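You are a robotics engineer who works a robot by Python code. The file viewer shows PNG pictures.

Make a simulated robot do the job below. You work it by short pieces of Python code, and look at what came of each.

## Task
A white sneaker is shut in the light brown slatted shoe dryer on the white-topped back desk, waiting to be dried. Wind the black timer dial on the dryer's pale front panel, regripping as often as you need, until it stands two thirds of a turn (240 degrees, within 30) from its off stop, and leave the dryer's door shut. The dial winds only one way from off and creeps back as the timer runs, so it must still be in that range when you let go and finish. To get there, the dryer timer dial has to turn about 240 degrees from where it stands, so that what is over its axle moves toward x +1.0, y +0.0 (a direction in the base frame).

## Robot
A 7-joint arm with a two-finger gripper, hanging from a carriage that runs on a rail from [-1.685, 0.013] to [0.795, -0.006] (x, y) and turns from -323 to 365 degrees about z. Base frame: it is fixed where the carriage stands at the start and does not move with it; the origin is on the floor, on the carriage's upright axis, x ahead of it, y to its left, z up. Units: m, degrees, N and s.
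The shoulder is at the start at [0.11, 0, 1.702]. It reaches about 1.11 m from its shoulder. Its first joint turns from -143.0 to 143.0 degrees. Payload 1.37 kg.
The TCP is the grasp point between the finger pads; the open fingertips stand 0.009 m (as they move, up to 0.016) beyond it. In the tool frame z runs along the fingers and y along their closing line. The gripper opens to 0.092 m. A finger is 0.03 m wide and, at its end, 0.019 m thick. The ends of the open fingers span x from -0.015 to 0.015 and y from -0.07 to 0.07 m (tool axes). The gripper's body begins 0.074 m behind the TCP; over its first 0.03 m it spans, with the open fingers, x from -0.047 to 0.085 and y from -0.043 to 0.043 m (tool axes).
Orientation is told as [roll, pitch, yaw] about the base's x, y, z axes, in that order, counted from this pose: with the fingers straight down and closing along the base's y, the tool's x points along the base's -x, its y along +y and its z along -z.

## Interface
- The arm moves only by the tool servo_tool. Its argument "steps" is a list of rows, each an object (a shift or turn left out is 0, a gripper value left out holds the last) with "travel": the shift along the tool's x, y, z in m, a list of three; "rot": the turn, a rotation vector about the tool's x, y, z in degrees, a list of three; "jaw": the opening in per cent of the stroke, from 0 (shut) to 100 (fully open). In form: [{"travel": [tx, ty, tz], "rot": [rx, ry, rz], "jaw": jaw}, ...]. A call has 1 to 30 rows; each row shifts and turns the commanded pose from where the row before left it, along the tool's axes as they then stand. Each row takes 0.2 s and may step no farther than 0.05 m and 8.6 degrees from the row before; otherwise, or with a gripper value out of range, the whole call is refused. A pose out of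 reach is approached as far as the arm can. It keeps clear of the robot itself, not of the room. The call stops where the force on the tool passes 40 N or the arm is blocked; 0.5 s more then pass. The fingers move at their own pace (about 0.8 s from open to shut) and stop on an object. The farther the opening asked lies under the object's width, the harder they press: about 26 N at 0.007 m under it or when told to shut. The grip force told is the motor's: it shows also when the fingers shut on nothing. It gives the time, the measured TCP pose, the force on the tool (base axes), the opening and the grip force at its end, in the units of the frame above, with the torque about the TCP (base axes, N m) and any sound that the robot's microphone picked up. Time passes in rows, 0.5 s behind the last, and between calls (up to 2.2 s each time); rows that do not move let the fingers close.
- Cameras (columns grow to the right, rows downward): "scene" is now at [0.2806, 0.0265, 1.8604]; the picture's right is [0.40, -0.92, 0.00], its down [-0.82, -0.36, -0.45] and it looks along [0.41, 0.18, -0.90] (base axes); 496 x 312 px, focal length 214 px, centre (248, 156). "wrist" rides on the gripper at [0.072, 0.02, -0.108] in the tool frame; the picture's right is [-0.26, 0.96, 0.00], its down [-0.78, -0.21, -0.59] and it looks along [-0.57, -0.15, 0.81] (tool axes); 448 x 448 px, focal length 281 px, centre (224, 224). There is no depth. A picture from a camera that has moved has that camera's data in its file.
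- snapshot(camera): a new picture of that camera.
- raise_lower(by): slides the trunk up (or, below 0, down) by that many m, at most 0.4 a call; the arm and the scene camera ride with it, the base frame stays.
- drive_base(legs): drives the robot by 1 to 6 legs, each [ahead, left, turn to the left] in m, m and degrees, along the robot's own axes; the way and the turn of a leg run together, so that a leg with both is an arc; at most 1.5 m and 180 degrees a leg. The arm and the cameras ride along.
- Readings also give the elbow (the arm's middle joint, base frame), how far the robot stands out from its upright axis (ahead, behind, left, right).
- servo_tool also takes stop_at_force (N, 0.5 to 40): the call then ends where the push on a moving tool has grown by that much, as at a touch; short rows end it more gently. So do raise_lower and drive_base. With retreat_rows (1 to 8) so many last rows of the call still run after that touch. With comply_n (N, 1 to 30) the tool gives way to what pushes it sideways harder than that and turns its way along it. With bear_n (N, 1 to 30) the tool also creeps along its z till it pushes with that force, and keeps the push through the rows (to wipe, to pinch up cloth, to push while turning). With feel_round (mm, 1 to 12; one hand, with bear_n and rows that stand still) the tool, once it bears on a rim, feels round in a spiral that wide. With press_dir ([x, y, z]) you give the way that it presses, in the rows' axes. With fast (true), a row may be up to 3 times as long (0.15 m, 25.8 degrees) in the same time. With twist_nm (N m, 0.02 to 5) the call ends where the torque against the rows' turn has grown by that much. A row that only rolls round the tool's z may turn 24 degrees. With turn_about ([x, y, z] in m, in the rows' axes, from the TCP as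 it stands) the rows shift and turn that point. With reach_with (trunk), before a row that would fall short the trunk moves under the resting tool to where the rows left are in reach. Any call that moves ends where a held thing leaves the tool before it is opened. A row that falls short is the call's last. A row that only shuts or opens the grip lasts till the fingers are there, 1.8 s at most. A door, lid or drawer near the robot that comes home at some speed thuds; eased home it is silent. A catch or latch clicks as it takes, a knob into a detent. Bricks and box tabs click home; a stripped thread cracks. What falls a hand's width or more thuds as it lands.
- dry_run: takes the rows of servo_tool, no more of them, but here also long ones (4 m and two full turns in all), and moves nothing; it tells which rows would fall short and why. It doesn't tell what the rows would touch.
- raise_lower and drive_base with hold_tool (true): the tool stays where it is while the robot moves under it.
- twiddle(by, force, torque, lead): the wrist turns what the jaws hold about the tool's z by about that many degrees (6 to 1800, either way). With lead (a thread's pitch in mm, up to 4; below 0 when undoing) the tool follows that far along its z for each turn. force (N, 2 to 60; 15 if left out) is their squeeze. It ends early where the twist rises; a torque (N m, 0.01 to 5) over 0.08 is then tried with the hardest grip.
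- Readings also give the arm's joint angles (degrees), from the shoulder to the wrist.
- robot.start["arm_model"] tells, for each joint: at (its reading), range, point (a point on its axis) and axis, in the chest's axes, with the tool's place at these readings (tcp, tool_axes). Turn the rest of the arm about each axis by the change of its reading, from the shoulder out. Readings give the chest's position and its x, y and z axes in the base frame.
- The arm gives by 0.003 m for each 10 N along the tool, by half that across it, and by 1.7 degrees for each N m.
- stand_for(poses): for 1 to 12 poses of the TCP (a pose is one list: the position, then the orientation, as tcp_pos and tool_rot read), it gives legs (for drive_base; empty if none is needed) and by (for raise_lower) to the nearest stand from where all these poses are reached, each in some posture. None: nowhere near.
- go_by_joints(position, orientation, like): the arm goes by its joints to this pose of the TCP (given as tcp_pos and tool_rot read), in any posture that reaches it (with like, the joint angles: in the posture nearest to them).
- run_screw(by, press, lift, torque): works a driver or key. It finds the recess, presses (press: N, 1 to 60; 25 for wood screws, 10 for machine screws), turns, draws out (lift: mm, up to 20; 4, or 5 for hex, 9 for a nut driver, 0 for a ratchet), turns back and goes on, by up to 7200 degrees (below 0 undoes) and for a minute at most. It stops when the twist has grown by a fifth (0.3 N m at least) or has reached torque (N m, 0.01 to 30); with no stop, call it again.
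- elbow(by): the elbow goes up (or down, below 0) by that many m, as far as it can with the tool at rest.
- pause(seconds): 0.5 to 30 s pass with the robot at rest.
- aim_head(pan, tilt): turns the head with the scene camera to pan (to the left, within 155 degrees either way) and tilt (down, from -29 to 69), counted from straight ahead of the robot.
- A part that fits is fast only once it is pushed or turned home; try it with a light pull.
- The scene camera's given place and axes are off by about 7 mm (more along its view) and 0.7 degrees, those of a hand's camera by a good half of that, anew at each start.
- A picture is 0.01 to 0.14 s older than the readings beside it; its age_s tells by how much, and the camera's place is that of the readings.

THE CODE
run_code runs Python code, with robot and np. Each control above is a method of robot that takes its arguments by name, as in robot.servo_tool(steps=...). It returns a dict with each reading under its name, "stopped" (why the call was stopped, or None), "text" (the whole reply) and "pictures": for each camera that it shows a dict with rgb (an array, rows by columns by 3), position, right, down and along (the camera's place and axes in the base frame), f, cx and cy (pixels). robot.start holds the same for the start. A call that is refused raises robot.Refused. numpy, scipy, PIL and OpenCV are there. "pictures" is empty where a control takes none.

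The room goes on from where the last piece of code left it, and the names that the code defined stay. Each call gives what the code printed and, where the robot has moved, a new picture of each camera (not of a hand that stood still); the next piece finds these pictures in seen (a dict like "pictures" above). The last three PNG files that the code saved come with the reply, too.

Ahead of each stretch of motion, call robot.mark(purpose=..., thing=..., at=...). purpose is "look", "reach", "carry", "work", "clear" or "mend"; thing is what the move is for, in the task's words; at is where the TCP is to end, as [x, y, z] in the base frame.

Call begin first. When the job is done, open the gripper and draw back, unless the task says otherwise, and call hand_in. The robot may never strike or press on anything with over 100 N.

Request:
begin()

```text
The code runs in /workdir/runs/start0.
time: 0.0
tcp_pos: [0.7865, 0.1352, 1.2585]
tool_rot: [0.0, 0.0, 0.1]
force: [0.3, -0.7, 0.0]
wrist_torque: [0.02, -0.03, 0.04]
opening: 0.0916
gripper_force: 0.1
joint angles: [-38.5, 35.5, 19.5, -5.9, -10.6, -26.5, 2.6]
elbow: [0.5766, 0.1257, 1.5971]
trunk travel left (down, up): [-0.534, 0.047]
robot x, y, heading: [0.0032, -0.0004, -0.0]
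stands out: [0.842, 0.14, 0.206, 0.109]
chest position: [-0.0001, -0.0012, 1.6177]
chest axes: [[1.0, 0.0, 0.0], [0.0, 1.0, 0.0], [0.0, 0.0, 1.0]]
head pan, tilt: [23.6, 63.6]
at 0 s; pictures: scene, wrist
```

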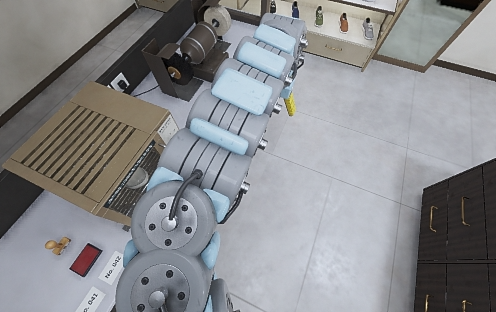

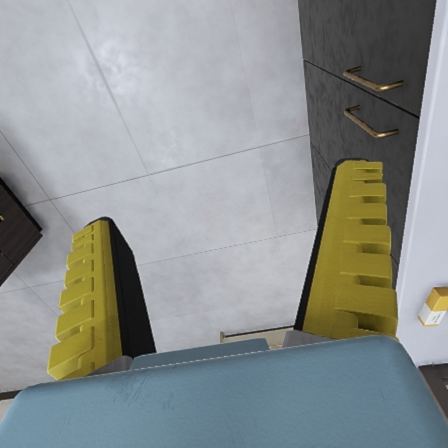

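```python
from PIL import Image
import json
s=robot.start
print(s.keys())
print(s['arm_model'])
for k,p in s['pictures'].items():
    print(k,{a:b for a,b in p.items() if a!='rgb'})
def sv(p,name,box=None,z=3):
    im=Image.fromarray(np.asarray(p['rgb']).astype('uint8'))
    if box: im=im.crop(box)
    im=im.resize((int(im.width*z),int(im.height*z)),Image.BICUBIC); im.save(name)
sv(s['pictures']['scene'],'a.png')
sv(s['pictures']['scene'],'b.png',(0,60,220,260),5)
```

```text
dict_keys(['stopped', 'text', 'time', 'tcp_pos', 'tool_rot', 'force', 'wrist_torque', 'opening', 'gripper_force', 'joint angles', 'elbow', 'trunk travel left (down, up)', 'robot x, y, heading', 'stands out', 'chest position', 'chest axes', 'head pan, tilt', 'pictures', 'arm_model'])
{'at': [-38.54, 35.53, 19.55, -5.89, -10.55, -26.53, 2.56], 'range': [[-141.0, 141.0], [-24.0, 37.0], [-36.0, 36.0], [-17.0, 37.0], [-164.0, 164.0], [-39.0, 39.0], [-172.0, 172.0]], 'point': [[0.11, 0.0, 0.085], [0.1914, 0.0649, -0.0776], [0.3049, 0.1261, -0.0398], [0.5751, 0.1255, -0.0203], [0.6421, 0.1285, -0.0326], [0.7869, 0.135, -0.1455], [0.7869, 0.135, -0.2055]], 'axis': [[0.0, 0.0, -1.0], [1.8693, -2.3465, 0.0], [0.4468, 0.3559, -1.9167], [0.0433, -3.9343, -0.7205], [0.9827, 0.0438, -0.1802], [0.1336, -2.997, -0.0001], [0.0003, 0.0, -1.0]], 'slides': [False, False, False, False, False, False, False], 'tcp': [0.787, 0.135, -0.3585], 'tool_axes': [[-1.0, 0.0001, -0.0003], [0.0001, 1.0, 0.0], [0.0003, 0.0, -1.0]]}
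scene {'position': array([0.2806, 0.0265, 1.8604]), 'right': array([ 0.4011, -0.916 ,  0.    ]), 'down': array([-0.8202, -0.3591, -0.4453]), 'along': array([ 0.4079,  0.1786, -0.8954]), 'f': 213.7, 'cx': 248.0, 'cy': 156.0, 'age_s': 0.051}
wrist {'position': array([0.714 , 0.1559, 1.367 ]), 'right': array([0.264 , 0.9645, 0.001 ]), 'down': array([ 0.7785, -0.2137,  0.5902]), 'along': array([ 0.5694, -0.155 , -0.8072]), 'f': 280.6, 'cx': 224.0, 'cy': 224.0, 'age_s': 0.05}
at 0 s; pictures: a.png, b.png
```

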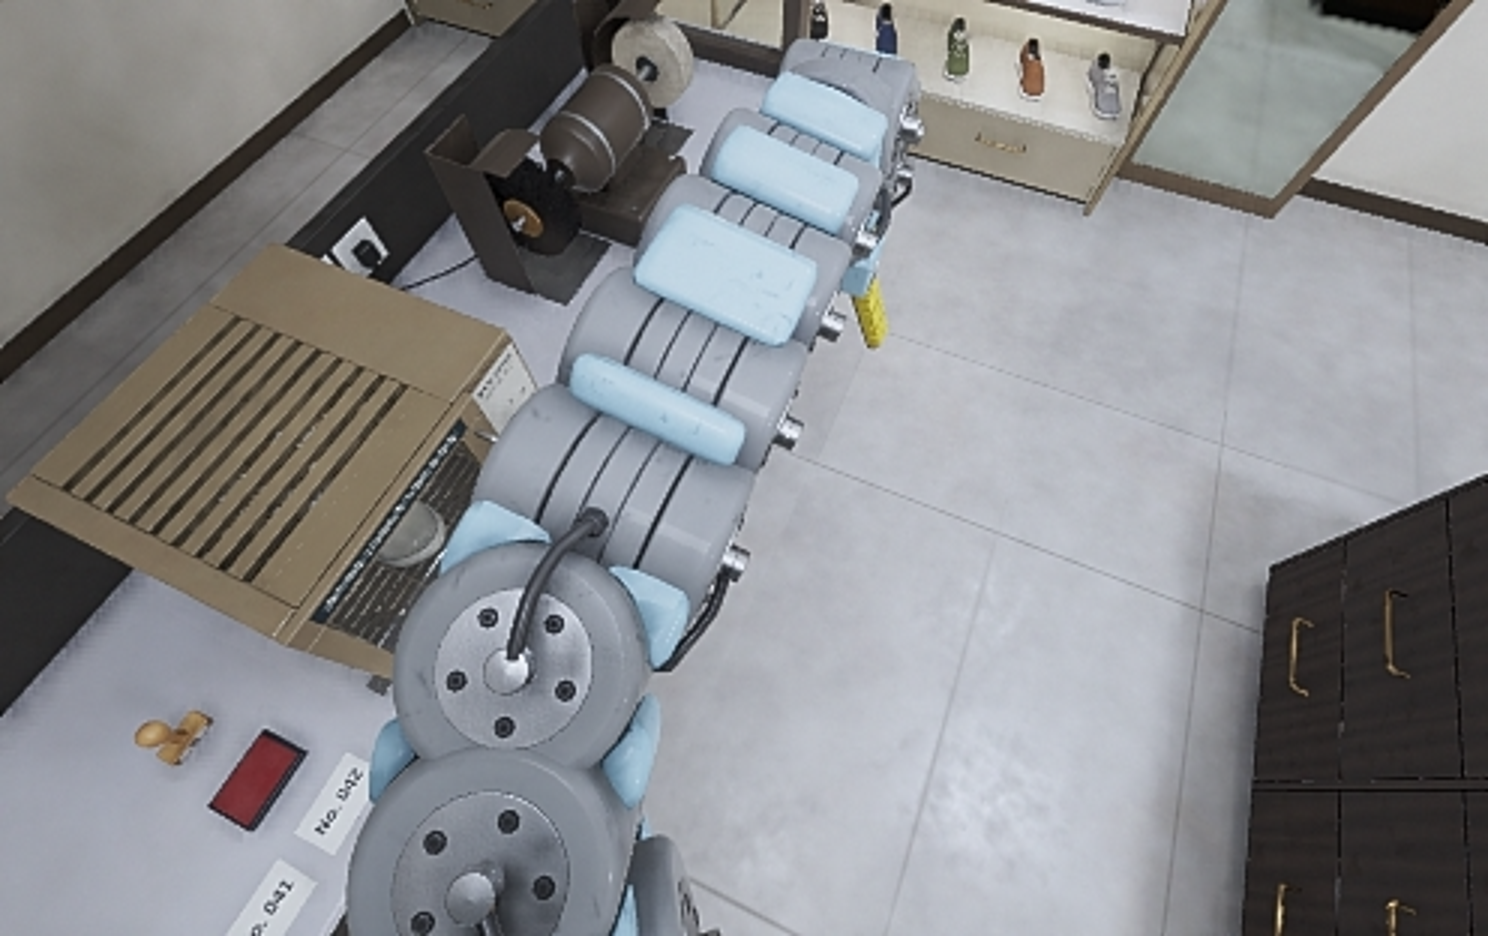

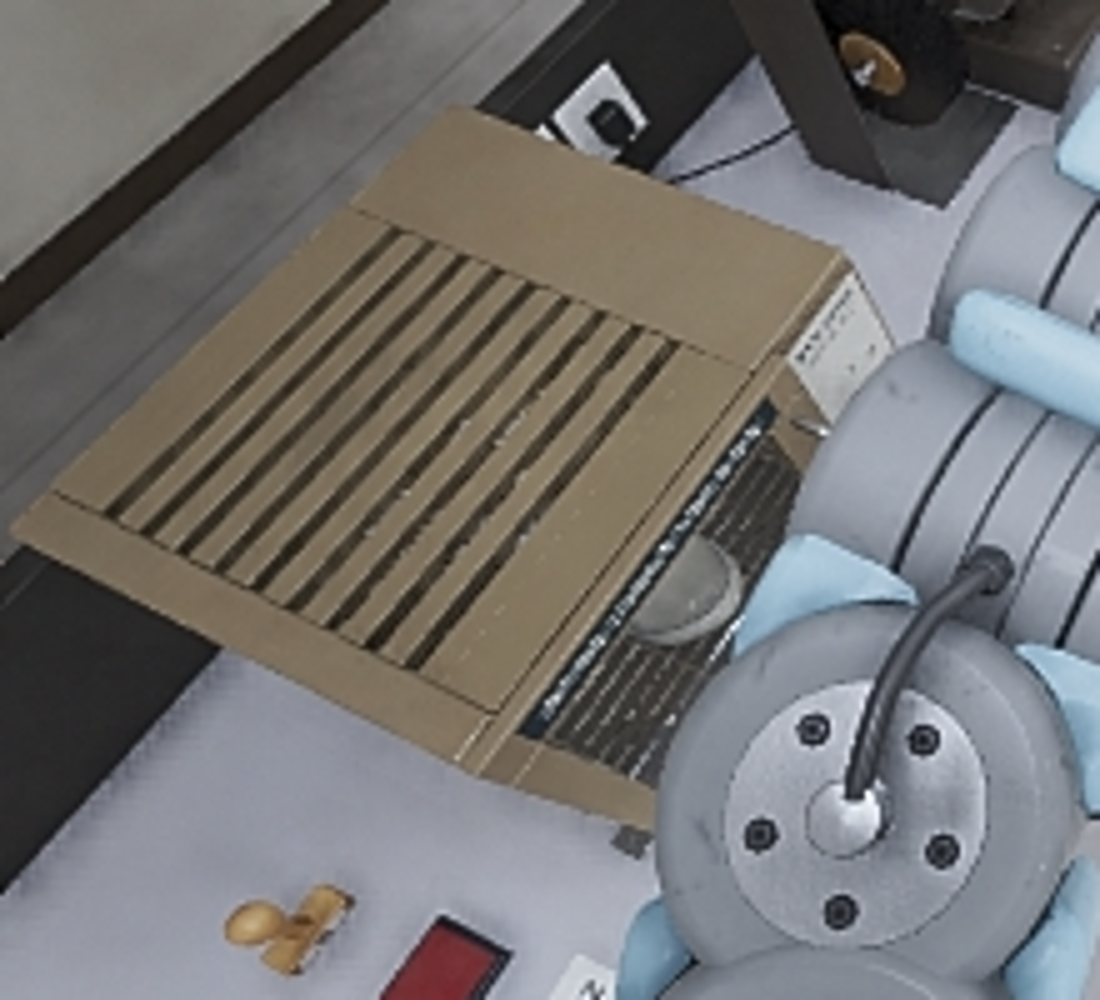

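```python
def ray(p,u,v):
    d=np.array(p['along'])+np.array(p['right'])*(u-p['cx'])/p['f']+np.array(p['down'])*(v-p['cy'])/p['f']
    return np.array(p['position']),d/np.linalg.norm(d)
def hit(p,u,v,ax,val):
    o,d=ray(p,u,v); return o+d*(val-o[ax])/d[ax]
def proj(p,X):
    d=np.array(X)-p['position']; z=d@p['along']
    return np.array([p['cx']+p['f']*(d@p['right'])/z,p['cy']+p['f']*(d@p['down'])/z])
P0=s['pictures']['scene'];W0=s['pictures']['wrist']
for z in (1.1,1.2,1.3):
    print(z,[hit(P0,u/3,v/3,2,z).round(3) for u,v in [(10,497),(275,245),(503,328),(277,638)]])
for z in (.75,.8,.9,1.):
    print(z,[hit(P0,u/3,v/3,2,z).round(3) for u,v in [(378,690),(565,303),(340,925),(0,715)]], [hit(W0,u,v,2,z).round(3) for u,v in [(436,0),(397,300)]])
print(hit(W0,297,0,2,0),hit(W0,316,220,2,0))
print(robot.stand_for(poses=[[0.48,0.35,1.08,90,0,0]]))
```

```text
1.1 [array([0.207, 1.032, 1.1  ]), array([0.691, 1.026, 1.1  ]), array([0.696, 0.599, 1.1  ]), array([0.204, 0.59 , 1.1  ])]
1.2 [array([0.217, 0.9  , 1.2  ]), array([0.637, 0.895, 1.2  ]), array([0.642, 0.524, 1.2  ]), array([0.214, 0.516, 1.2  ])]
1.3 [array([0.226, 0.768, 1.3  ]), array([0.583, 0.763, 1.3  ]), array([0.587, 0.449, 1.3  ]), array([0.224, 0.442, 1.3  ])]
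0.75 [array([0.169, 0.637, 0.75 ]), array([1.002, 0.776, 0.75 ]), array([-0.113,  0.484,  0.75 ]), array([-0.108,  1.175,  0.75 ])] [array([0.785, 0.515, 0.75 ]), array([1.614, 0.52 , 0.75 ])]
0.8 [array([0.174, 0.61 , 0.8  ]), array([0.969, 0.742, 0.8  ]), array([-0.095,  0.464,  0.8  ]), array([-0.091,  1.123,  0.8  ])] [array([0.779, 0.486, 0.8  ]), array([1.541, 0.491, 0.8  ])]
0.9 [array([0.184, 0.555, 0.9  ]), array([0.904, 0.674, 0.9  ]), array([-0.06 ,  0.422,  0.9  ]), array([-0.056,  1.02 ,  0.9  ])] [array([0.768, 0.428, 0.9  ]), array([1.395, 0.432, 0.9  ])]
1.0 [array([0.194, 0.5  , 1.   ]), array([0.839, 0.607, 1.   ]), array([-0.024,  0.381,  1.   ]), array([-0.021,  0.916,  1.   ])] [array([0.756, 0.37 , 1.   ]), array([1.249, 0.373, 1.   ])]
[0.7317688  0.44095572 0.        ] [1.79524481 0.43134346 0.        ]
{'stopped': None, 'text': 'legs: []\nby: -0.1', 'legs': [], 'by': -0.1, 'pictures': {}}
at 0 s; pictures: scene, wrist
```

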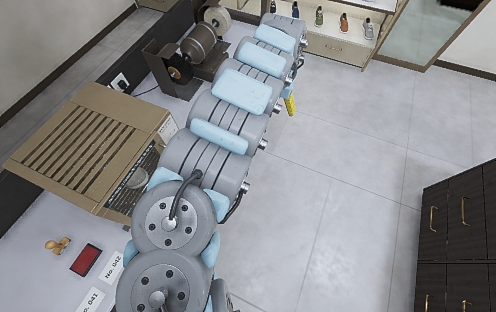

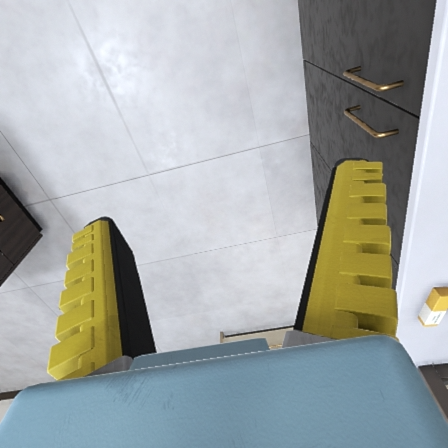

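```python
from scipy.spatial.transform import Rotation as Ro
from scipy.optimize import least_squares
M=s['arm_model']
q0=np.array(M['at']);rng=np.array(M['range']);pts=np.array(M['point']);axs=np.array(M['axis'])
def fk(q,allp=False):
    R=np.eye(3);t=np.zeros(3);J=[]
    for i in range(7):
        J.append(R@pts[i]+t)
        Ri=Ro.from_rotvec(axs[i]*np.radians(q[i]-q0[i])).as_matrix()
        t=t+R@(pts[i]-Ri@pts[i]);R=R@Ri
    p=R@np.array(M['tcp'])+t;T=R@np.array(M['tool_axes']).T
    return (p,T,np.array(J)) if allp else (p,T)
R00=np.diag([-1.,1,-1])
def rpy2R(r): return Ro.from_euler('xyz',r,degrees=True).as_matrix()@R00
def R2rpy(R): return Ro.from_matrix(R@R00.T).as_euler('xyz',degrees=True)
def Rdial(a): # a: camera side, clockwise from up seen from front
    return Ro.from_rotvec([0,np.radians(a+90),0]).as_matrix()@rpy2R([90,0,0])
def ik(p,R,chest,qi,hd=0,w=2e-4):
    H=Ro.from_euler('z',hd,degrees=True).as_matrix()
    pc=H.T@(np.array(p)-chest);Rc=H.T@R
    sc=np.linalg.norm(axs,axis=1)
    def f(q):
        a,b=fk(q);return np.r_[(a-pc)*10,Ro.from_matrix(b@Rc.T).as_rotvec()*2,w*(q-qi)*sc]
    r=least_squares(f,np.clip(qi,rng[:,0]+.1,rng[:,1]-.1),bounds=(rng[:,0],rng[:,1]))
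    return r.x,np.linalg.norm(r.fun[:6])
print(Rdial(0).round(2))
for dx in (0,.15,.3):
  for dz in (-.1,-.2,-.3):
    ch=np.array([dx,0,1.6177+dz])
    q,e=ik([.59,.52,1.02],Rdial(0),ch,np.array([-30,20,10,5,-100,-25,30.]))
    print(dx,dz,q.round(0),round(e,3),(fk(q,True)[2][3]+ch).round(2))
```

```text
[[-0.  1. -0.]
 [ 0.  0.  1.]
 [ 1.  0. -0.]]
0 -0.1 [-112.    1.   29.   -3. -164.  -22.   55.] 0.754 [0.31 0.17 1.16]
0 -0.2 [-116.   -1.   34.   -3. -164.  -23.   67.] 0.483 [0.33 0.16 1.11]
0 -0.3 [-55.  14.  10.  16. -94.  15. -64.] 0.0 [0.39 0.21 0.92]
0.15 -0.1 [-113.   -0.   26.    1. -164.  -23.   48.] 0.0 [0.45 0.14 1.14]
0.15 -0.2 [-102.   -2.   31.    9. -164.  -15.   52.] 0.0 [0.51 0.09 1.09]
0.15 -0.3 [ -95.   -2.   36.   14. -164.  -11.   59.] 0.086 [0.53 0.07 1.03]
0.3 -0.1 [-102.   -1.   17.   13. -159.  -12.   17.] 0.0 [0.57 0.07 1.09]
0.3 -0.2 [ -97.   -1.   19.   19. -148.   -5.    8.] 0.0 [0.59 0.06 1.  ]
0.3 -0.3 [ -90.    1.   22.   23. -151.    2.   15.] 0.0 [0.62 0.09 0.91]
at 0 s; pictures: none, as the robot has not moved
```

```python
def ik1(p,R,chest,q1,qi,hd=0):
    H=Ro.from_euler('z',hd,degrees=True).as_matrix()
    pc=H.T@(np.array(p)-chest);Rc=H.T@R
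    def f(q):
        a,b=fk(np.r_[q1,q]);return np.r_[(a-pc)*10,Ro.from_matrix(b@Rc.T).as_rotvec()*2]
    r=least_squares(f,qi,bounds=(rng[1:,0],rng[1:,1]))
    return np.r_[q1,r.x],np.linalg.norm(r.fun)
for dx,dz in ((.15,-.2),(.25,-.15),(.25,-.2),(.35,-.15)):
  ch=np.array([dx,0,1.6177+dz]);print(dx,dz)
  for q1 in (-110,-90,-70,-50,-30,-10,10,30):
    for qi in ([10,0,10,-120,-15,0],[10,0,10,120,-15,0],[10,0,10,0,15,0]):
      q,e=ik1([.59,.52,1.02],Rdial(0),ch,q1,np.array(qi,float))
      if e<1e-3: print('  ',q.round(0),(fk(q,True)[2][3]+ch).round(2))
```

```text
0.15 -0.2
   [-110.   -5.   31.    8. -152.  -16.   47.] [0.5  0.09 1.1 ]
   [-90.   1.  24.  21. -36.   2. -95.] [0.48 0.08 1.03]
   [-70.   6.  10.  20. -90.   8. -70.] [0.43 0.13 0.96]
   [-70.   6.  23.  16. 135. -13.  88.] [0.52 0.07 1.02]
   [-70.   6.  10.  20. -90.   8. -70.] [0.43 0.13 0.96]
   [ -50.    8.   -5.   19. -112.   13.  -73.] [0.39 0.18 0.96]
   [-50.   8.  11.  21.  93. -15. 115.] [0.5  0.08 0.98]
   [ -50.    8.   -5.   19. -112.   13.  -73.] [0.39 0.18 0.96]
   [ -30.    7.  -18.   17. -126.   16.  -85.] [0.36 0.21 1.  ]
   [-30.   7.  -4.  22.  70. -21. 113.] [0.44 0.12 0.96]
   [ -30.    7.  -18.   17. -126.   16.  -85.] [0.36 0.21 1.  ]
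   [ -10.    5.  -28.   13. -138.   16.  -99.] [0.36 0.22 1.06]
   [-10.   5. -18.  20.  53. -25.  98.] [0.39 0.16 0.99]
   [ -10.    5.  -28.   13. -138.   16.  -99.] [0.36 0.22 1.06]
   [  10.    2.  -34.    8. -148.   15. -112.] [0.38 0.21 1.11]
   [ 10.   2. -28.  16.  35. -26.  81.] [0.38 0.18 1.05]
   [  10.    2.  -34.    8. -148.   15. -112.] [0.38 0.21 1.11]
   [  30.   -2.  -36.    2. -160.   13. -121.] [0.41 0.18 1.13]
   [ 30.  -2. -32.  11.  19. -26.  67.] [0.4  0.17 1.1 ]
   [  30.   -2.  -36.    2. -160.   13. -121.] [0.41 0.18 1.13]
0.25 -0.15
   [-110.   -4.   23.   13. -142.  -13.   19.] [0.57 0.07 1.09]
   [-90.   1.  13.  22. -67.   0. -87.] [0.5  0.08 1.02]
   [-70.   4.   0.  21. -99.   7. -79.] [0.43 0.12 0.99]
   [-70.   3.  15.  18. 129. -10.  81.] [0.55 0.06 1.03]
   [-70.   4.   0.  21. -99.   7. -79.] [0.43 0.12 0.99]
   [ -50.    4.  -12.   19. -115.   12.  -88.] [0.39 0.17 1.01]
   [-50.   4.   4.  22.  85. -14. 107.] [0.5  0.08 0.99]
   [ -50.    4.  -12.   19. -115.   12.  -88.] [0.39 0.17 1.01]
   [ -30.    3.  -22.   17. -126.   15. -102.] [0.37 0.2  1.07]
   [-30.   3.  -9.  22.  68. -20.  97.] [0.44 0.12 1.  ]
   [ -30.    3.  -22.   17. -126.   15. -102.] [0.37 0.2  1.07]
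   [ -10.   -0.  -30.   13. -137.   16. -116.] [0.39 0.21 1.12]
   [-10.   0. -20.  20.  53. -24.  81.] [0.4  0.16 1.05]
   [ -10.   -0.  -30.   13. -137.   16. -116.] [0.39 0.21 1.12]
   [  10.   -4.  -33.    8. -150.   16. -128.] [0.41 0.22 1.16]
   [ 10.  -4. -26.  17.  35. -27.  65.] [0.4  0.19 1.11]
   [  10.   -4.  -33.    8. -150.   16. -128.] [0.41 0.22 1.16]
   [ 30.  -9. -29.  14.  16. -28.  51.] [0.42 0.2  1.16]
0.25 -0.2
   [-110.   -5.   26.   16. -126.  -10.    7.] [0.58 0.06 1.06]
   [-90.   1.  15.  22. -93.   0. -58.] [0.51 0.08 0.97]
   [-90.   1.  32.  22.  90.  -1. 154.] [0.62 0.07 1.09]
   [-90.   1.  32.  22.  90.  -1. 154.] [0.62 0.07 1.09]
   [ -70.    4.    1.   22. -114.    8.  -62.] [0.44 0.13 0.94]
   [-70.   4.  19.  27.  62.  -9. 162.] [0.58 0.06 1.  ]
   [ -70.    4.    1.   22. -114.    8.  -62.] [0.44 0.13 0.94]
   [ -50.    5.  -13.   21. -127.   13.  -76.] [0.39 0.18 0.97]
   [-50.   5.   4.  26.  66. -16. 133.] [0.51 0.09 0.94]
   [ -50.    5.  -13.   21. -127.   13.  -76.] [0.39 0.18 0.97]
   [ -30.    3.  -25.   18. -137.   16.  -93.] [0.36 0.21 1.03]
   [-30.   3. -12.  25.  57. -22. 110.] [0.43 0.13 0.96]
   [ -30.    3.  -25.   18. -137.   16.  -93.] [0.36 0.21 1.03]
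   [ -10.   -1.  -33.   14. -148.   17. -110.] [0.37 0.23 1.1 ]
   [-10.  -1. -24.  22.  43. -27.  87.] [0.38 0.18 1.03]
   [ -10.   -1.  -33.   14. -148.   17. -110.] [0.37 0.23 1.1 ]
   [  10.   -6.  -36.   10. -161.   17. -124.] [0.4  0.23 1.15]
   [ 10.  -6. -31.  19.  24. -29.  66.] [0.38 0.22 1.11]
   [  10.   -6.  -36.   10. -161.   17. -124.] [0.4  0.23 1.15]
   [ 30. -12. -34.  17.   4. -30.  49.] [0.41 0.23 1.17]
0.35 -0.15
   [-110.   -3.   14.   19. -114.   -8.  -33.] [0.6  0.06 1.03]
   [-110.   -3.   30.   20.  104.    6.  138.] [0.69 0.11 1.13]
   [-110.   -3.   30.   20.  104.    6.  138.] [0.69 0.11 1.13]
   [ -90.    1.    3.   22. -105.    0.  -70.] [0.51 0.08 0.99]
   [-90.   1.  21.  22. 104.  -0. 117.] [0.66 0.07 1.06]
   [-90.   1.  21.  22. 104.  -0. 117.] [0.66 0.07 1.06]
   [ -70.    2.   -9.   22. -115.    6.  -83.] [0.44 0.12 1.  ]
   [-70.   2.   7.  27.  51.  -9. 147.] [0.57 0.06 1.  ]
   [ -70.    2.   -9.   22. -115.    6.  -83.] [0.44 0.12 1.  ]
   [ -50.    1.  -20.   20. -123.   11. -100.] [0.4  0.16 1.05]
   [-50.   1.  -5.  25.  67. -14. 107.] [0.5  0.08 0.99]
   [ -50.    1.  -20.   20. -123.   11. -100.] [0.4  0.16 1.05]
   [ -30.   -2.  -28.   17. -131.   14. -116.] [0.39 0.19 1.12]
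   [-30.  -1. -16.  23.  61. -20.  85.] [0.43 0.12 1.03]
   [ -30.   -2.  -28.   17. -131.   14. -116.] [0.39 0.19 1.12]
   [ -10.   -6.  -32.   13. -142.   16. -130.] [0.42 0.22 1.17]
   [-10.  -5. -23.  20.  48. -25.  67.] [0.41 0.16 1.1 ]
   [ -10.   -6.  -32.   13. -142.   16. -130.] [0.42 0.22 1.17]
   [  10.  -10.  -33.   10. -154.   17. -141.] [0.44 0.23 1.2 ]
   [ 10. -10. -27.  19.  31. -28.  51.] [0.42 0.2  1.16]
   [  10.  -10.  -33.   10. -154.   17. -141.] [0.44 0.23 1.2 ]
   [ 30. -14. -27.  17.  14. -31.  38.] [0.45 0.23 1.2 ]
at 0 s; pictures: none, as the robot has not moved
```

```python
robot.mark(purpose="reach",thing="dryer timer dial",at=[1.036,0.133,1.108])
r=robot.drive_base(legs=[[0.25,0,0]]);print(r['text'])
P1=r['pictures'].get('scene') or robot.snapshot(camera='scene')['pictures']['scene']
W1=r['pictures'].get('wrist')
r=robot.raise_lower(by=-0.15);print(r['text'])
P2=robot.snapshot(camera='scene')['pictures']['scene']
print(P1['position'],P2['position'])
sv(P1,'a.png',(0,90,220,290),5);sv(P2,'b.png',(0,90,220,290),5)
```

```text
time: 2.0
tcp_pos: [1.0347, 0.1306, 1.2588]
tool_rot: [0.0, 0.0, 0.0]
force: [-0.5, -0.2, -0.3]
wrist_torque: [0.01, -0.02, 0.01]
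opening: 0.0916
gripper_force: 0.1
joint angles: [-38.5, 35.5, 19.5, -5.9, -10.5, -26.5, 2.6]
elbow: [0.8204, 0.1243, 1.5972]
trunk travel left (down, up): [-0.534, 0.047]
robot x, y, heading: [0.2462, -0.0033, -0.2]
stands out: [0.842, 0.14, 0.206, 0.109]
chest position: [0.2471, -0.0021, 1.6168]
chest axes: [[1.0, -0.0014, 0.0], [0.0014, 1.0, 0.0], [0.0, 0.0, 1.0]]
head pan, tilt: [23.6, 63.6]
time: 4.4
tcp_pos: [1.0349, 0.1326, 1.1093]
tool_rot: [0.0, 0.0, 0.0]
force: [0.1, 0.2, 0.2]
wrist_torque: [-0.01, -0.04, -0.01]
opening: 0.0916
gripper_force: 0.1
joint angles: [-38.5, 35.5, 19.5, -5.9, -10.6, -26.5, 2.6]
elbow: [0.8232, 0.1217, 1.4487]
trunk travel left (down, up): [-0.384, 0.197]
robot x, y, heading: [0.2474, -0.001, -0.1]
stands out: [0.842, 0.14, 0.206, 0.109]
chest position: [0.2475, -0.0025, 1.4686]
chest axes: [[1.0, -0.0014, -0.0001], [0.0014, 1.0, 0.0], [0.0001, 0.0, 1.0]]
head pan, tilt: [23.6, 63.6]
[0.5275 0.024  1.8604] [0.5281 0.024  1.7108]
at 4 s; pictures: scene, wrist, a.png, b.png
```

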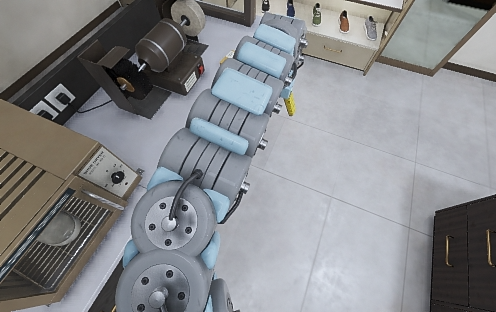

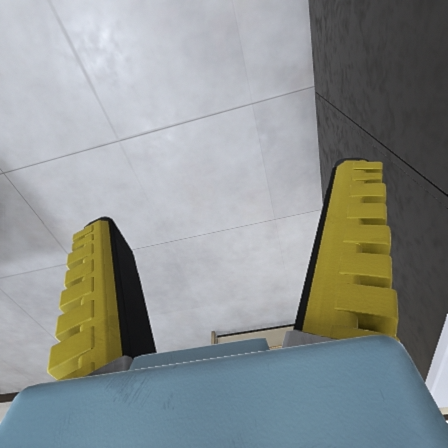

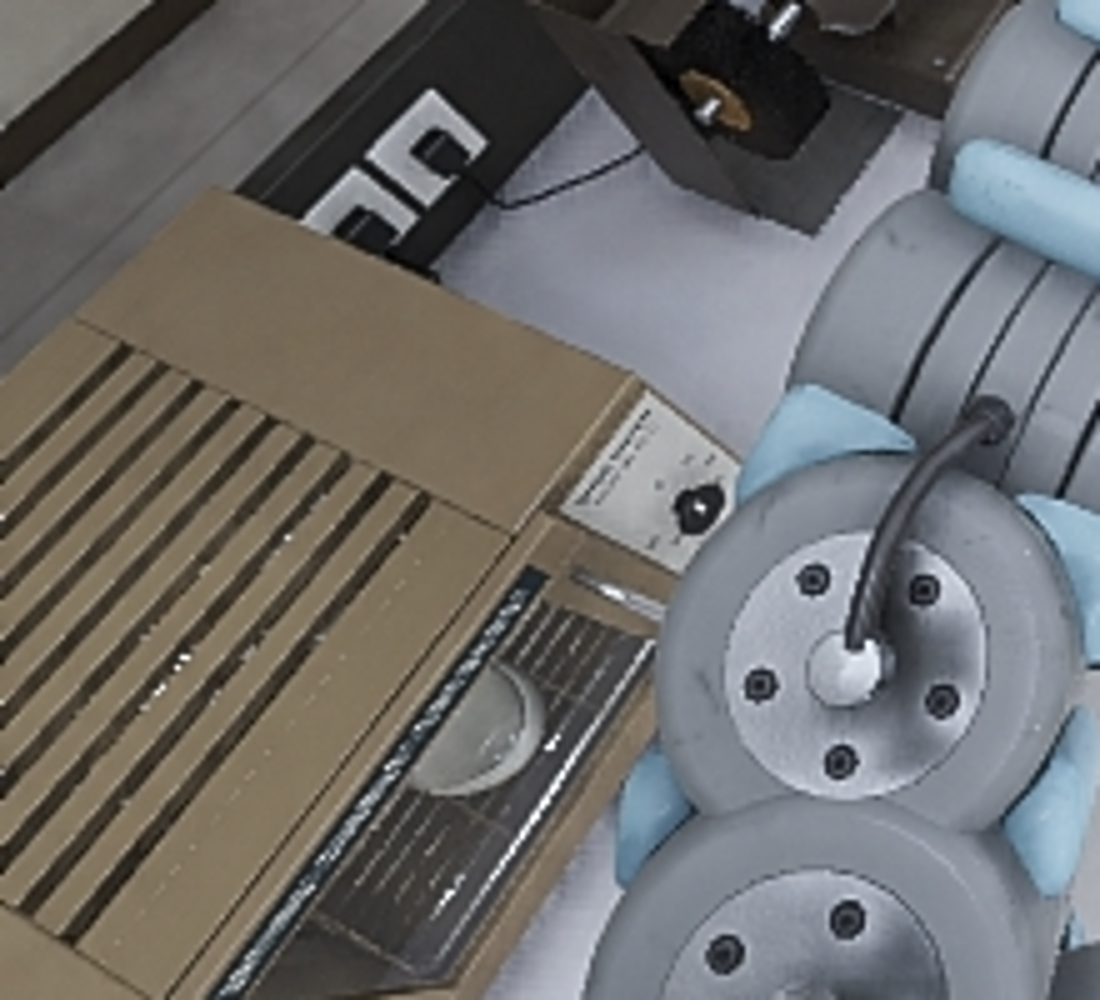

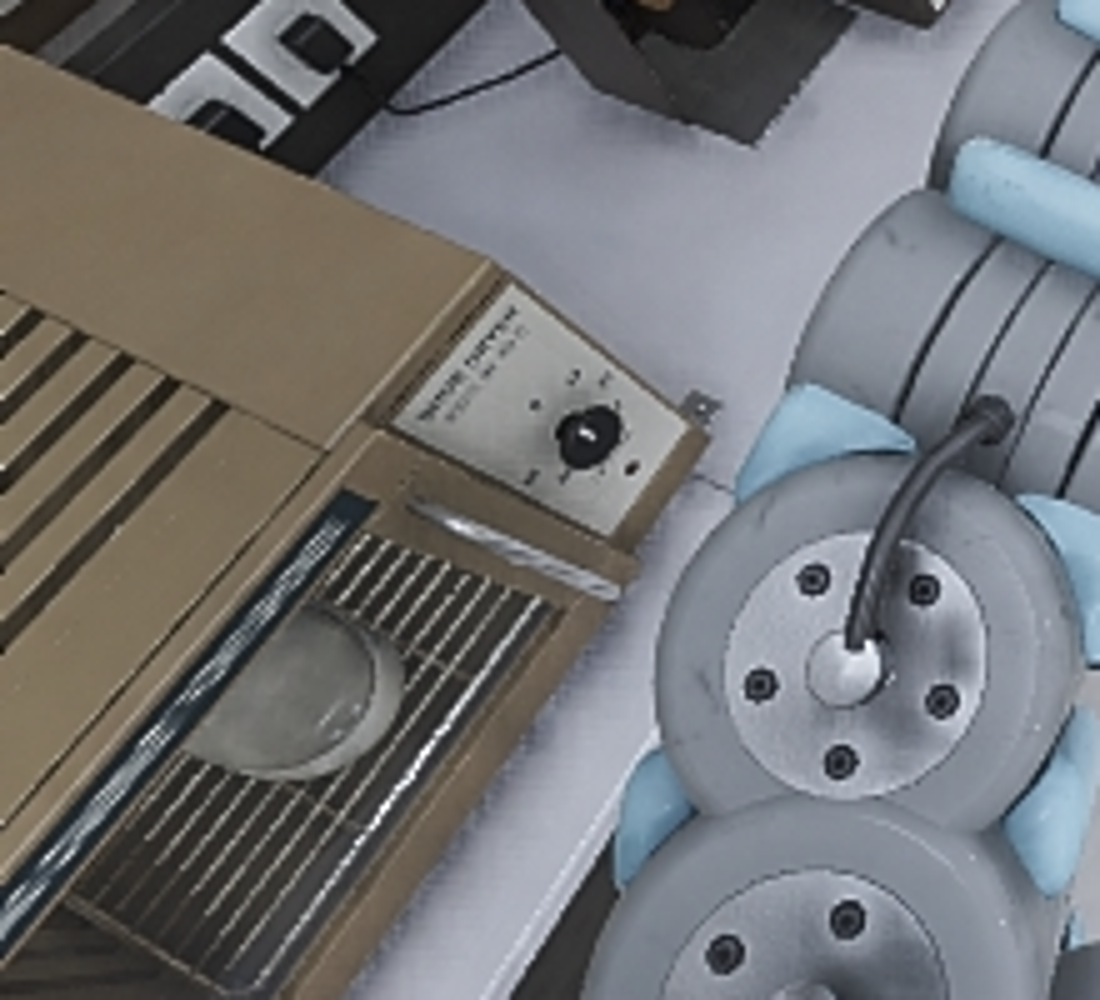

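```python
import cv2
def tri(obs):
    A=np.zeros((3,3));b=np.zeros(3)
    for p,u,v in obs:
        o,d=ray(p,u,v);m=np.eye(3)-np.outer(d,d);A+=m;b+=m@o
    X=np.linalg.solve(A,b)
    return X.round(4),[ (proj(p,X)-[u,v]).round(1) for p,u,v in obs]
def avg(cam,n=6):
    L=[robot.snapshot(camera=cam)['pictures'][cam] for i in range(n)]
    p=dict(L[-1]);p['rgb']=np.mean([l['rgb'] for l in L],0);return p
a0=lambda u,v:(P0,u/5,60+v/5)
a1=lambda u,v:(P1,u/5,90+v/5)
a2=lambda u,v:(P2,u/5,90+v/5)
print('panel TR',tri([a0(851,270),a1(646,388),a2(511,282)]))
print('panel TL',tri([a0(786,358),a1(559,508),a2(391,420)]))
print('seam',tri([a0(752,371),a1(511,536),a2(326,450)]))
print('slot',tri([a0(673,343),a1(423,493),a2(222,402)]))
print('back corner',tri([a0(457,105),a1(217,184)]))
print('guard',tri([a0(943,209),a1(811,236),a2(753,147)]))
print('mark',tri([a1(700,509),a2(587,434)]))
print('handle',tri([a1(574,574),a2(412,507)]))
def rect(p,y,x0,x1,z0,z1,name,res=4000):
    xs=np.arange(x0,x1,1/res);zs=np.arange(z1,z0,-1/res)
    X,Z=np.meshgrid(xs,zs);D=np.stack([X,np.full_like(X,y),Z],-1)-p['position']
    d=D@p['along'];u=p['cx']+p['f']*(D@p['right'])/d-.5;v=p['cy']+p['f']*(D@p['down'])/d-.5
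    im=cv2.remap(np.asarray(p['rgb']).astype('float32'),u.astype('float32'),v.astype('float32'),cv2.INTER_CUBIC)
    im=np.clip(im,0,255).astype('uint8')
    if name: Image.fromarray(im).save(name)
    return im
sv(P2,'a.png',(70,135,155,220),12)
rect(P2,.52,.45,.7,.88,1.22,'b.png',3000)
```

```text
panel TR (array([0.6299, 0.5078, 1.1938]), [array([-0.1, -0.1]), array([0.1, 0.1]), array([0., 0.])])
panel TL (array([0.5392, 0.5017, 1.2015]), [array([-0. , -0.1]), array([ 0. , -0.1]), array([0. , 0.3])])
seam (array([0.5136, 0.5052, 1.2177]), [array([0.1, 0.1]), array([ 0.2, -0.3]), array([-0.4,  0.3])])
slot (array([0.5126, 0.5766, 1.2131]), [array([-0.2, -0.1]), array([0.4, 0. ]), array([-0.1,  0.1])])
back corner (array([0.635 , 0.8871, 1.2085]), [array([0., 0.]), array([-0., -0.])])
guard (array([0.8703, 0.6399, 0.945 ]), [array([-0. ,  0.1]), array([ 0.4, -0. ]), array([-0.4, -0. ])])
mark (array([0.5809, 0.4716, 1.1135]), [array([ 0.1, -0.1]), array([-0.1,  0.2])])
handle (array([0.5075, 0.4851, 1.1717]), [array([-0.1,  0.1]), array([ 0.1, -0.1])])
at 4 s; pictures: a.png, b.png
```

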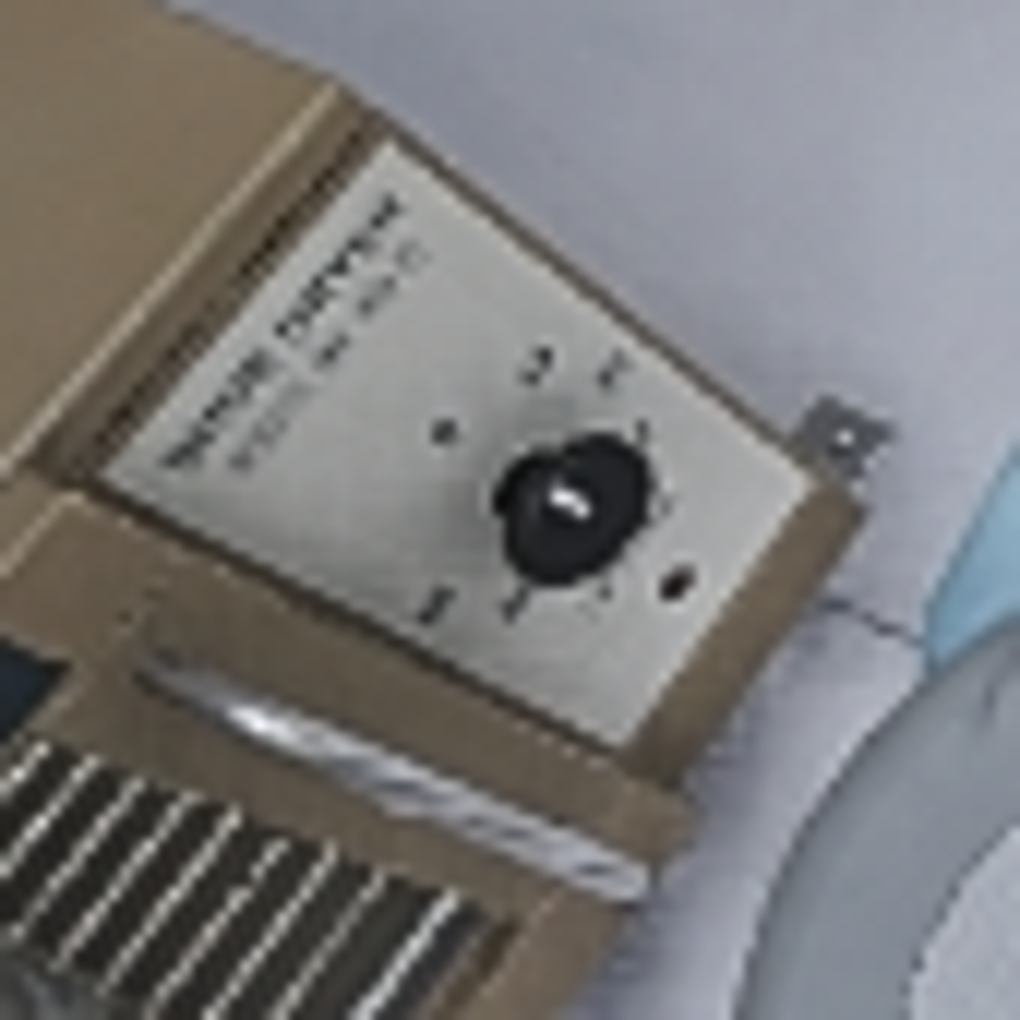

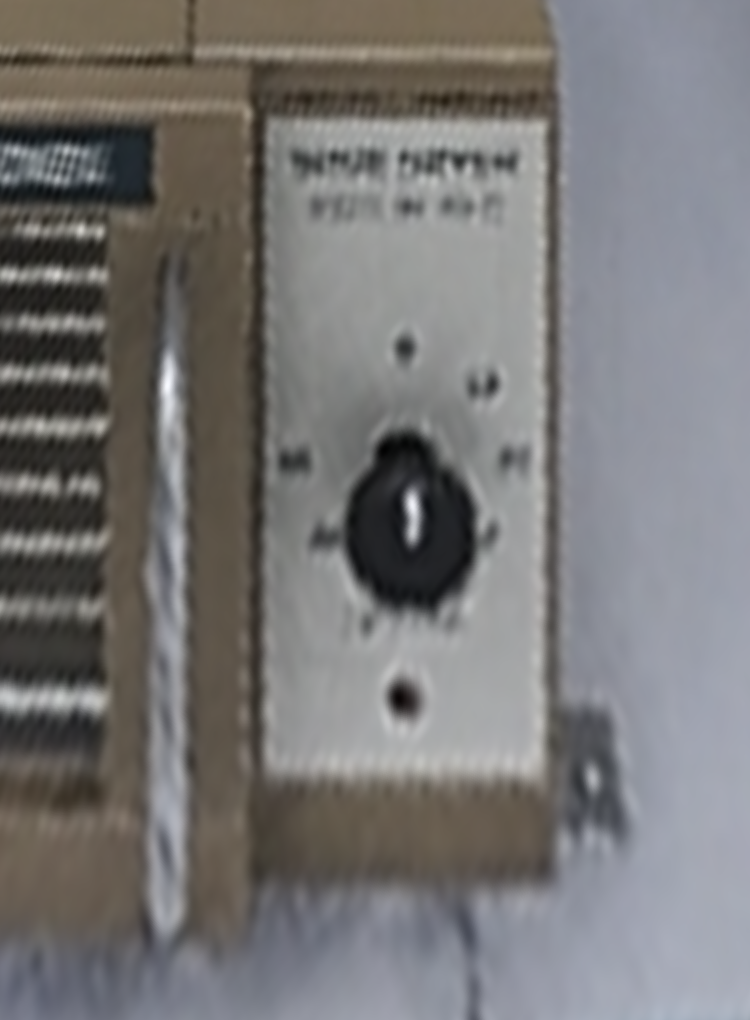

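```python
last=r
def pose(r): return np.array(r['tcp_pos']),rpy2R(r['tool_rot'])
def rows_through(p,R,L,jaws=None):
    out=[]
    for i,(p2,R2) in enumerate(L):
        row={'travel':(R.T@(np.array(p2)-p)).tolist(),'rot':Ro.from_matrix(R.T@R2).as_rotvec(degrees=True).tolist()}
        if jaws is not None and jaws[i] is not None: row['jaw']=float(jaws[i])
        out.append(row);p,R=np.array(p2),R2
    return out
def line(p,R,p2,R2,n,ease=True):
    rv=Ro.from_matrix(R.T@R2).as_rotvec();L=[]
    for i in range(1,n+1):
        t=i/n
        if ease:t=.5*t+.5*(3*t*t-2*t**3)
        L.append((p+(np.array(p2)-p)*t,R@Ro.from_rotvec(rv*t).as_matrix()))
    return L
p,R=pose(last)
for a in (-120,-135,-150):
    rows=rows_through(p,R,[([.584,.39,1.08],Rdial(a)),([.584,.492,1.08],Rdial(a))])+[{'rot':[0,0,120]},{'rot':[0,0,120]},{'rot':[0,0,10]},{'rot':[0,0,10]},{'rot':[0,0,10]}]
    print(a,robot.dry_run(steps=rows))
ch=np.array(last['chest position']);qn=np.array(last['joint angles'])
for y in (.39,.492):
  print(y)
  for q1 in (-110,-90,-70,-50,-30,-10,10,30,50):
    for qi in ([10,0,10,-120,-15,0],[10,0,10,60,-15,0]):
      q,e=ik1([.584,y,1.08],Rdial(0),ch,q1,np.array(qi,float))
      if e<1e-3: print('  ',q.round(0),(fk(q,True)[2][3]+ch).round(2))
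q=qn
for pp,RR in line(p,R,[.584,.39,1.08],Rdial(-135),16):
    q,e=ik(pp,RR,ch,q);print(q.round(0),round(e,3),(fk(q,True)[2][3]+ch).round(2))
```

```text
-120 {'stopped': None, 'text': 'would fall short: row 4, 5, 6, 7 (row 4: joint 5, 7 at its end (1 is at the shoulder); short by 0.003 m and 19.0 degrees; another posture of the arm reaches the last pose; with reach_with the robot looks for a place from which the rows are in reach)', 'would fall short': 'row 4, 5, 6, 7 (row 4: joint 5, 7 at its end (1 is at the shoulder); short by 0.003 m and 19.0 degrees; another posture of the arm reaches the last pose; with reach_with the robot looks for a place from which the rows are in reach)', 'pictures': {}}
-135 {'stopped': None, 'text': 'would fall short: row 4, 5, 6, 7 (row 4: joint 5, 7 at its end (1 is at the shoulder); short by 0.001 m and 4.0 degrees; another posture of the arm reaches the last pose; with reach_with the robot looks for a place from which the rows are in reach)', 'would fall short': 'row 4, 5, 6, 7 (row 4: joint 5, 7 at its end (1 is at the shoulder); short by 0.001 m and 4.0 degrees; another posture of the arm reaches the last pose; with reach_with the robot looks for a place from which the rows are in reach)', 'pictures': {}}
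-150 {'stopped': None, 'text': 'would fall short: row 5, 6, 7 (row 5: joint 3, 7 at its end (1 is at the shoulder); short by 0.002 m and 7.0 degrees; another posture of the arm reaches the last pose; with reach_with the robot looks for a place from which the rows are in reach)', 'would fall short': 'row 5, 6, 7 (row 5: joint 3, 7 at its end (1 is at the shoulder); short by 0.002 m and 7.0 degrees; another posture of the arm reaches the last pose; with reach_with the robot looks for a place from which the rows are in reach)', 'pictures': {}}
0.39
   [-110.  -13.   24.   21. -107.  -15.  -15.] [ 0.61 -0.05  1.18]
   [ -90.   -8.   23.   21. -143.  -10.   11.] [ 0.58 -0.07  1.12]
   [ -70.   -2.    7.   26. -102.    6.  -61.] [ 0.45 -0.02  1.01]
   [ -50.    0.   -6.   26. -119.   15.  -68.] [0.38 0.08 1.  ]
   [-50.   1.  19.  29.  91. -11. 135.] [ 0.55 -0.06  1.05]
   [ -30.    0.  -20.   24. -132.   22.  -83.] [0.34 0.16 1.05]
   [-30.   1.   3.  29.  79. -20. 123.] [ 0.45 -0.01  0.99]
   [ -10.   -3.  -29.   21. -147.   25. -101.] [0.34 0.2  1.13]
   [-10.  -2. -13.  28.  64. -30. 104.] [0.36 0.09 1.02]
   [  10.   -8.  -34.   18. -163.   27. -119.] [0.37 0.23 1.2 ]
   [ 10.  -7. -26.  27.  37. -38.  78.] [0.34 0.19 1.13]
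0.492
   [-110.   -7.   26.   18. -113.  -10.   -8.] [0.59 0.04 1.13]
   [-90.  -1.  16.  23. -96.  -0. -53.] [0.52 0.05 1.03]
   [-90.  -1.  34.  23.  97.   1. 151.] [0.63 0.05 1.16]
   [ -70.    3.    2.   23. -116.    8.  -58.] [0.44 0.1  0.99]
   [ -50.    4.  -12.   22. -128.   14.  -72.] [0.38 0.16 1.02]
   [-50.   4.   6.  28.  66. -16. 139.] [0.51 0.06 1.  ]
   [ -30.    2.  -25.   20. -139.   17.  -91.] [0.35 0.2  1.08]
   [-30.   2. -10.  27.  59. -23. 114.] [0.42 0.11 1.01]
   [ -10.   -2.  -33.   16. -151.   19. -109.] [0.36 0.22 1.16]
   [-10.  -2. -24.  24.  43. -28.  90.] [0.36 0.17 1.08]
   [ 10.  -8. -32.  22.  22. -32.  66.] [0.37 0.22 1.18]
   [ 30. -13. -35.  19.  -1. -33.  46.] [0.41 0.23 1.25]
   [ 50. -18. -33.  18. -18. -33.  32.] [0.46 0.23 1.28]
[-42.  37.  23.  -7. -11. -25.  -0.] 0.0 [0.81 0.12 1.46]
[-56.  37.  33.  -5. -12. -26.  -9.] 0.0 [0.77 0.13 1.44]
[-60.  37.  36.  -4.  -8. -27. -14.] 0.124 [0.76 0.14 1.43]
[-59.  37.  36.  -5.  -4. -27. -19.] 0.34 [0.76 0.13 1.43]
[-56.  37.  36.  -8.   3. -25. -27.] 0.539 [0.77 0.1  1.43]
[-37.  37.  29. -17.  23. -16. -50.] 0.541 [0.81 0.03 1.45]
[-44.  37.  36. -17.  25. -17. -63.] 0.587 [0.78 0.02 1.43]
[-45.  37.  36. -17.  25. -19. -65.] 0.697 [0.78 0.03 1.43]
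[-47.  36.  36. -17.  27. -21. -70.] 0.872 [0.78 0.04 1.42]
[-49.  33.  36. -17.  39. -25. -87.] 1.022 [0.78 0.06 1.39]
[ -53.   29.   36.  -17.   52.  -30. -102.] 1.109 [0.77 0.09 1.34]
[ -60.   26.   36.  -17.   65.  -34. -113.] 1.14 [0.75 0.12 1.3 ]
[ -69.   22.   36.  -17.   77.  -39. -120.] 1.133 [0.72 0.17 1.27]
[ -73.   22.   36.  -17.   77.  -39. -123.] 1.124 [0.71 0.19 1.27]
[ -75.   23.   36.  -17.   77.  -39. -125.] 1.132 [0.7  0.21 1.27]
[ -78.   23.   36.  -17.   77.  -39. -127.] 1.145 [0.69 0.22 1.27]
at 4 s; pictures: scene, wrist
```

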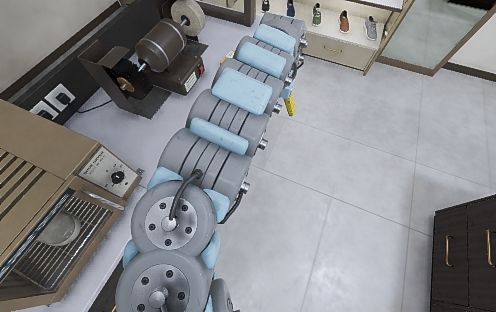

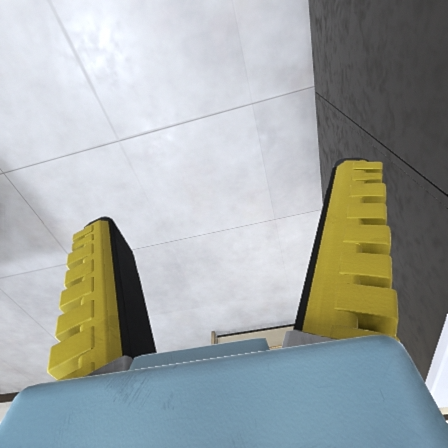

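```python
for q1,qi,a in ((-110,[-13,24,21,-107,-15,-135],-120),(-100,[-10,24,21,-120,-12,-125],-120),(-90,[-8,23,21,-143,-10,-110],-120),(-50,[0,-6,26,-119,15,-158],-90),(0,[-4,-20,28,50,-34,-70],-165)):
    q,e=ik1([.584,.40,1.08],Rdial(a),ch,q1,np.array(qi,float));print(q.round(1),e)
    for t in np.linspace(0,1,9):
        pp,RR,J=fk(qn+(q-qn)*t,True);print('   ',(pp+ch).round(2),RR[:,2].round(2),(J[3]+ch).round(2))
```

```text
[-110.   -12.8   24.5   21.1 -106.5  -14.7 -135.2] 1.991979868491242e-15
    [1.03 0.13 1.11] [ 0. -0. -1.] [0.82 0.12 1.45]
    [1.04 0.1  1.02] [ 0.12 -0.38 -0.92] [0.8  0.19 1.34]
    [1.05 0.08 0.99] [ 0.36 -0.63 -0.69] [0.75 0.22 1.24]
    [1.06 0.09 1.01] [ 0.66 -0.66 -0.36] [0.68 0.22 1.16]
    [1.05 0.16 1.04] [ 0.9  -0.43 -0.04] [0.63 0.18 1.1 ]
    [1.   0.26 1.08] [0.98 0.01 0.19] [0.59 0.12 1.07]
    [0.9  0.35 1.1 ] [0.83 0.49 0.27] [0.57 0.06 1.08]
    [0.75 0.41 1.09] [0.46 0.87 0.19] [ 0.58 -0.    1.11]
    [0.58 0.4  1.08] [-0.  1.  0.] [ 0.61 -0.04  1.18]
[-100.   -10.    23.8   20.8 -122.1  -11.5 -125.8] 1.0908030775932308e-13
    [1.03 0.13 1.11] [ 0. -0. -1.] [0.82 0.12 1.45]
    [1.05 0.08 1.03] [ 0.15 -0.39 -0.91] [0.8  0.18 1.35]
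    [1.07 0.06 1.02] [ 0.4  -0.64 -0.65] [0.76 0.21 1.25]
    [1.09 0.07 1.04] [ 0.69 -0.66 -0.3 ] [0.7  0.21 1.17]
    [1.08 0.14 1.09] [ 0.91 -0.41  0.04] [0.65 0.18 1.11]
    [1.03 0.25 1.12] [0.97 0.04 0.26] [0.6  0.13 1.07]
    [0.91 0.36 1.12] [0.8  0.52 0.31] [0.58 0.06 1.07]
    [0.75 0.41 1.11] [0.44 0.87 0.21] [ 0.57 -0.    1.09]
    [0.58 0.4  1.08] [-0.  1.  0.] [ 0.59 -0.05  1.14]
[ -90.    -7.4   23.5   20.4 -144.6   -9.5 -107.2] 2.0606807103344327e-12
    [1.03 0.13 1.11] [ 0. -0. -1.] [0.82 0.12 1.45]
    [1.06 0.06 1.05] [ 0.17 -0.42 -0.89] [0.81 0.17 1.35]
    [1.09 0.02 1.05] [ 0.43 -0.69 -0.59] [0.77 0.2  1.26]
    [1.11 0.04 1.09] [ 0.7  -0.68 -0.2 ] [0.72 0.2  1.18]
    [1.11 0.12 1.15] [ 0.9  -0.4   0.16] [0.67 0.17 1.12]
    [1.04 0.24 1.18] [0.92 0.06 0.38] [0.62 0.13 1.08]
    [0.92 0.35 1.17] [0.74 0.54 0.4 ] [0.59 0.07 1.07]
    [0.76 0.42 1.13] [0.4  0.88 0.25] [0.57 0.   1.08]
    [0.58 0.4  1.08] [-0.  1.  0.] [ 0.58 -0.06  1.12]
[ -50.     0.8   -7.1   25.8 -120.2   15.1 -158.4] 3.3788194960169623e-10
    [1.03 0.13 1.11] [ 0. -0. -1.] [0.82 0.12 1.45]
    [1.13 0.11 1.09] [ 0.41 -0.29 -0.86] [0.82 0.17 1.37]
    [1.2  0.15 1.1 ] [ 0.77 -0.3  -0.56] [0.8  0.2  1.29]
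    [1.21 0.24 1.12] [ 0.97 -0.05 -0.24] [0.76 0.22 1.2 ]
    [1.14 0.35 1.12] [ 0.95  0.32 -0.01] [0.7  0.22 1.13]
    [1.02 0.44 1.11] [0.75 0.65 0.12] [0.63 0.2  1.06]
    [0.86 0.47 1.1 ] [0.47 0.87 0.16] [0.55 0.17 1.02]
    [0.71 0.45 1.09] [0.2  0.97 0.12] [0.46 0.13 1.  ]
    [0.58 0.4  1.08] [0. 1. 0.] [0.38 0.09 1.  ]
[  0.   -4.7 -21.   27.2  49.6 -34.1 -75. ] 7.531343157678547e-14
    [1.03 0.13 1.11] [ 0. -0. -1.] [0.82 0.12 1.45]
    [1.06 0.14 1.04] [ 0.03 -0.04 -1.  ] [0.83 0.13 1.36]
    [1.05 0.17 0.95] [ 0.02  0.01 -1.  ] [0.82 0.13 1.26]
    [0.98 0.22 0.86] [-0.05  0.13 -0.99] [0.78 0.12 1.16]
    [0.88 0.28 0.8 ] [-0.16  0.32 -0.94] [0.71 0.1  1.08]
    [0.76 0.34 0.8 ] [-0.26  0.54 -0.8 ] [0.61 0.1  1.03]
    [0.66 0.39 0.85] [-0.3   0.77 -0.57] [0.51 0.1  1.01]
    [0.6  0.42 0.96] [-0.21  0.94 -0.28] [0.42 0.12 1.03]
    [0.58 0.4  1.08] [-0.  1.  0.] [0.34 0.15 1.08]
at 4 s; pictures: none, as the robot has not moved
```

```python
pre=[.584,.39,1.08]
q,e=ik1(pre,Rdial(-120),ch,-108,np.array([-13,24,21,-107,-15,-135.]));print(q,e)
robot.mark(purpose="reach",thing="dryer timer dial",at=pre)
last=robot.go_by_joints(position=pre,orientation=R2rpy(Rdial(-120)).tolist(),like=q.tolist());print(last['text'])
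W3=avg('wrist');P3=avg('scene');print({a:b for a,b in W3.items() if a!='rgb'})
print(pose(last)[1].round(3))
sv(W3,'a.png',z=2.5)
rect(W3,.508,.45,.7,.92,1.22,'b.png',3000)
```

```text
[-108.          -12.84444988   24.20682594   21.20692447 -109.42845592
  -14.47096127 -133.87452153] 6.845001208671057e-13
time: 12.6
tcp_pos: [0.584, 0.3909, 1.0795]
tool_rot: [90.1, -30.1, -0.4]
force: [-0.6, -0.4, -0.5]
wrist_torque: [-0.01, 0.02, -0.01]
opening: 0.0916
gripper_force: 0.0
joint angles: [-49.5, -7.2, 36.1, 30.1, -163.1, -5.0, -73.9]
elbow: [0.5444, -0.0812, 1.1134]
trunk travel left (down, up): [-0.384, 0.197]
robot x, y, heading: [0.2474, -0.001, -0.1]
stands out: [0.398, 0.14, 0.405, 0.211]
chest position: [0.2485, -0.003, 1.4677]
chest axes: [[1.0, -0.0014, -0.0001], [0.0014, 1.0, 0.0], [0.0001, 0.0, 1.0]]
head pan, tilt: [23.6, 63.6]
{'position': array([0.5115, 0.2841, 1.0607]), 'right': array([-2.563e-01, -5.000e-04,  9.666e-01]), 'down': array([ 0.7774, -0.5942,  0.2059]), 'along': array([0.5743, 0.8042, 0.1527]), 'f': 280.6, 'cx': 224.0, 'cy': 224.0, 'age_s': 0.046}
[[-0.865 -0.502  0.006]
 [ 0.006  0.002  1.   ]
 [-0.502  0.865  0.002]]
at 13 s; pictures: scene, wrist, a.png, b.png
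```

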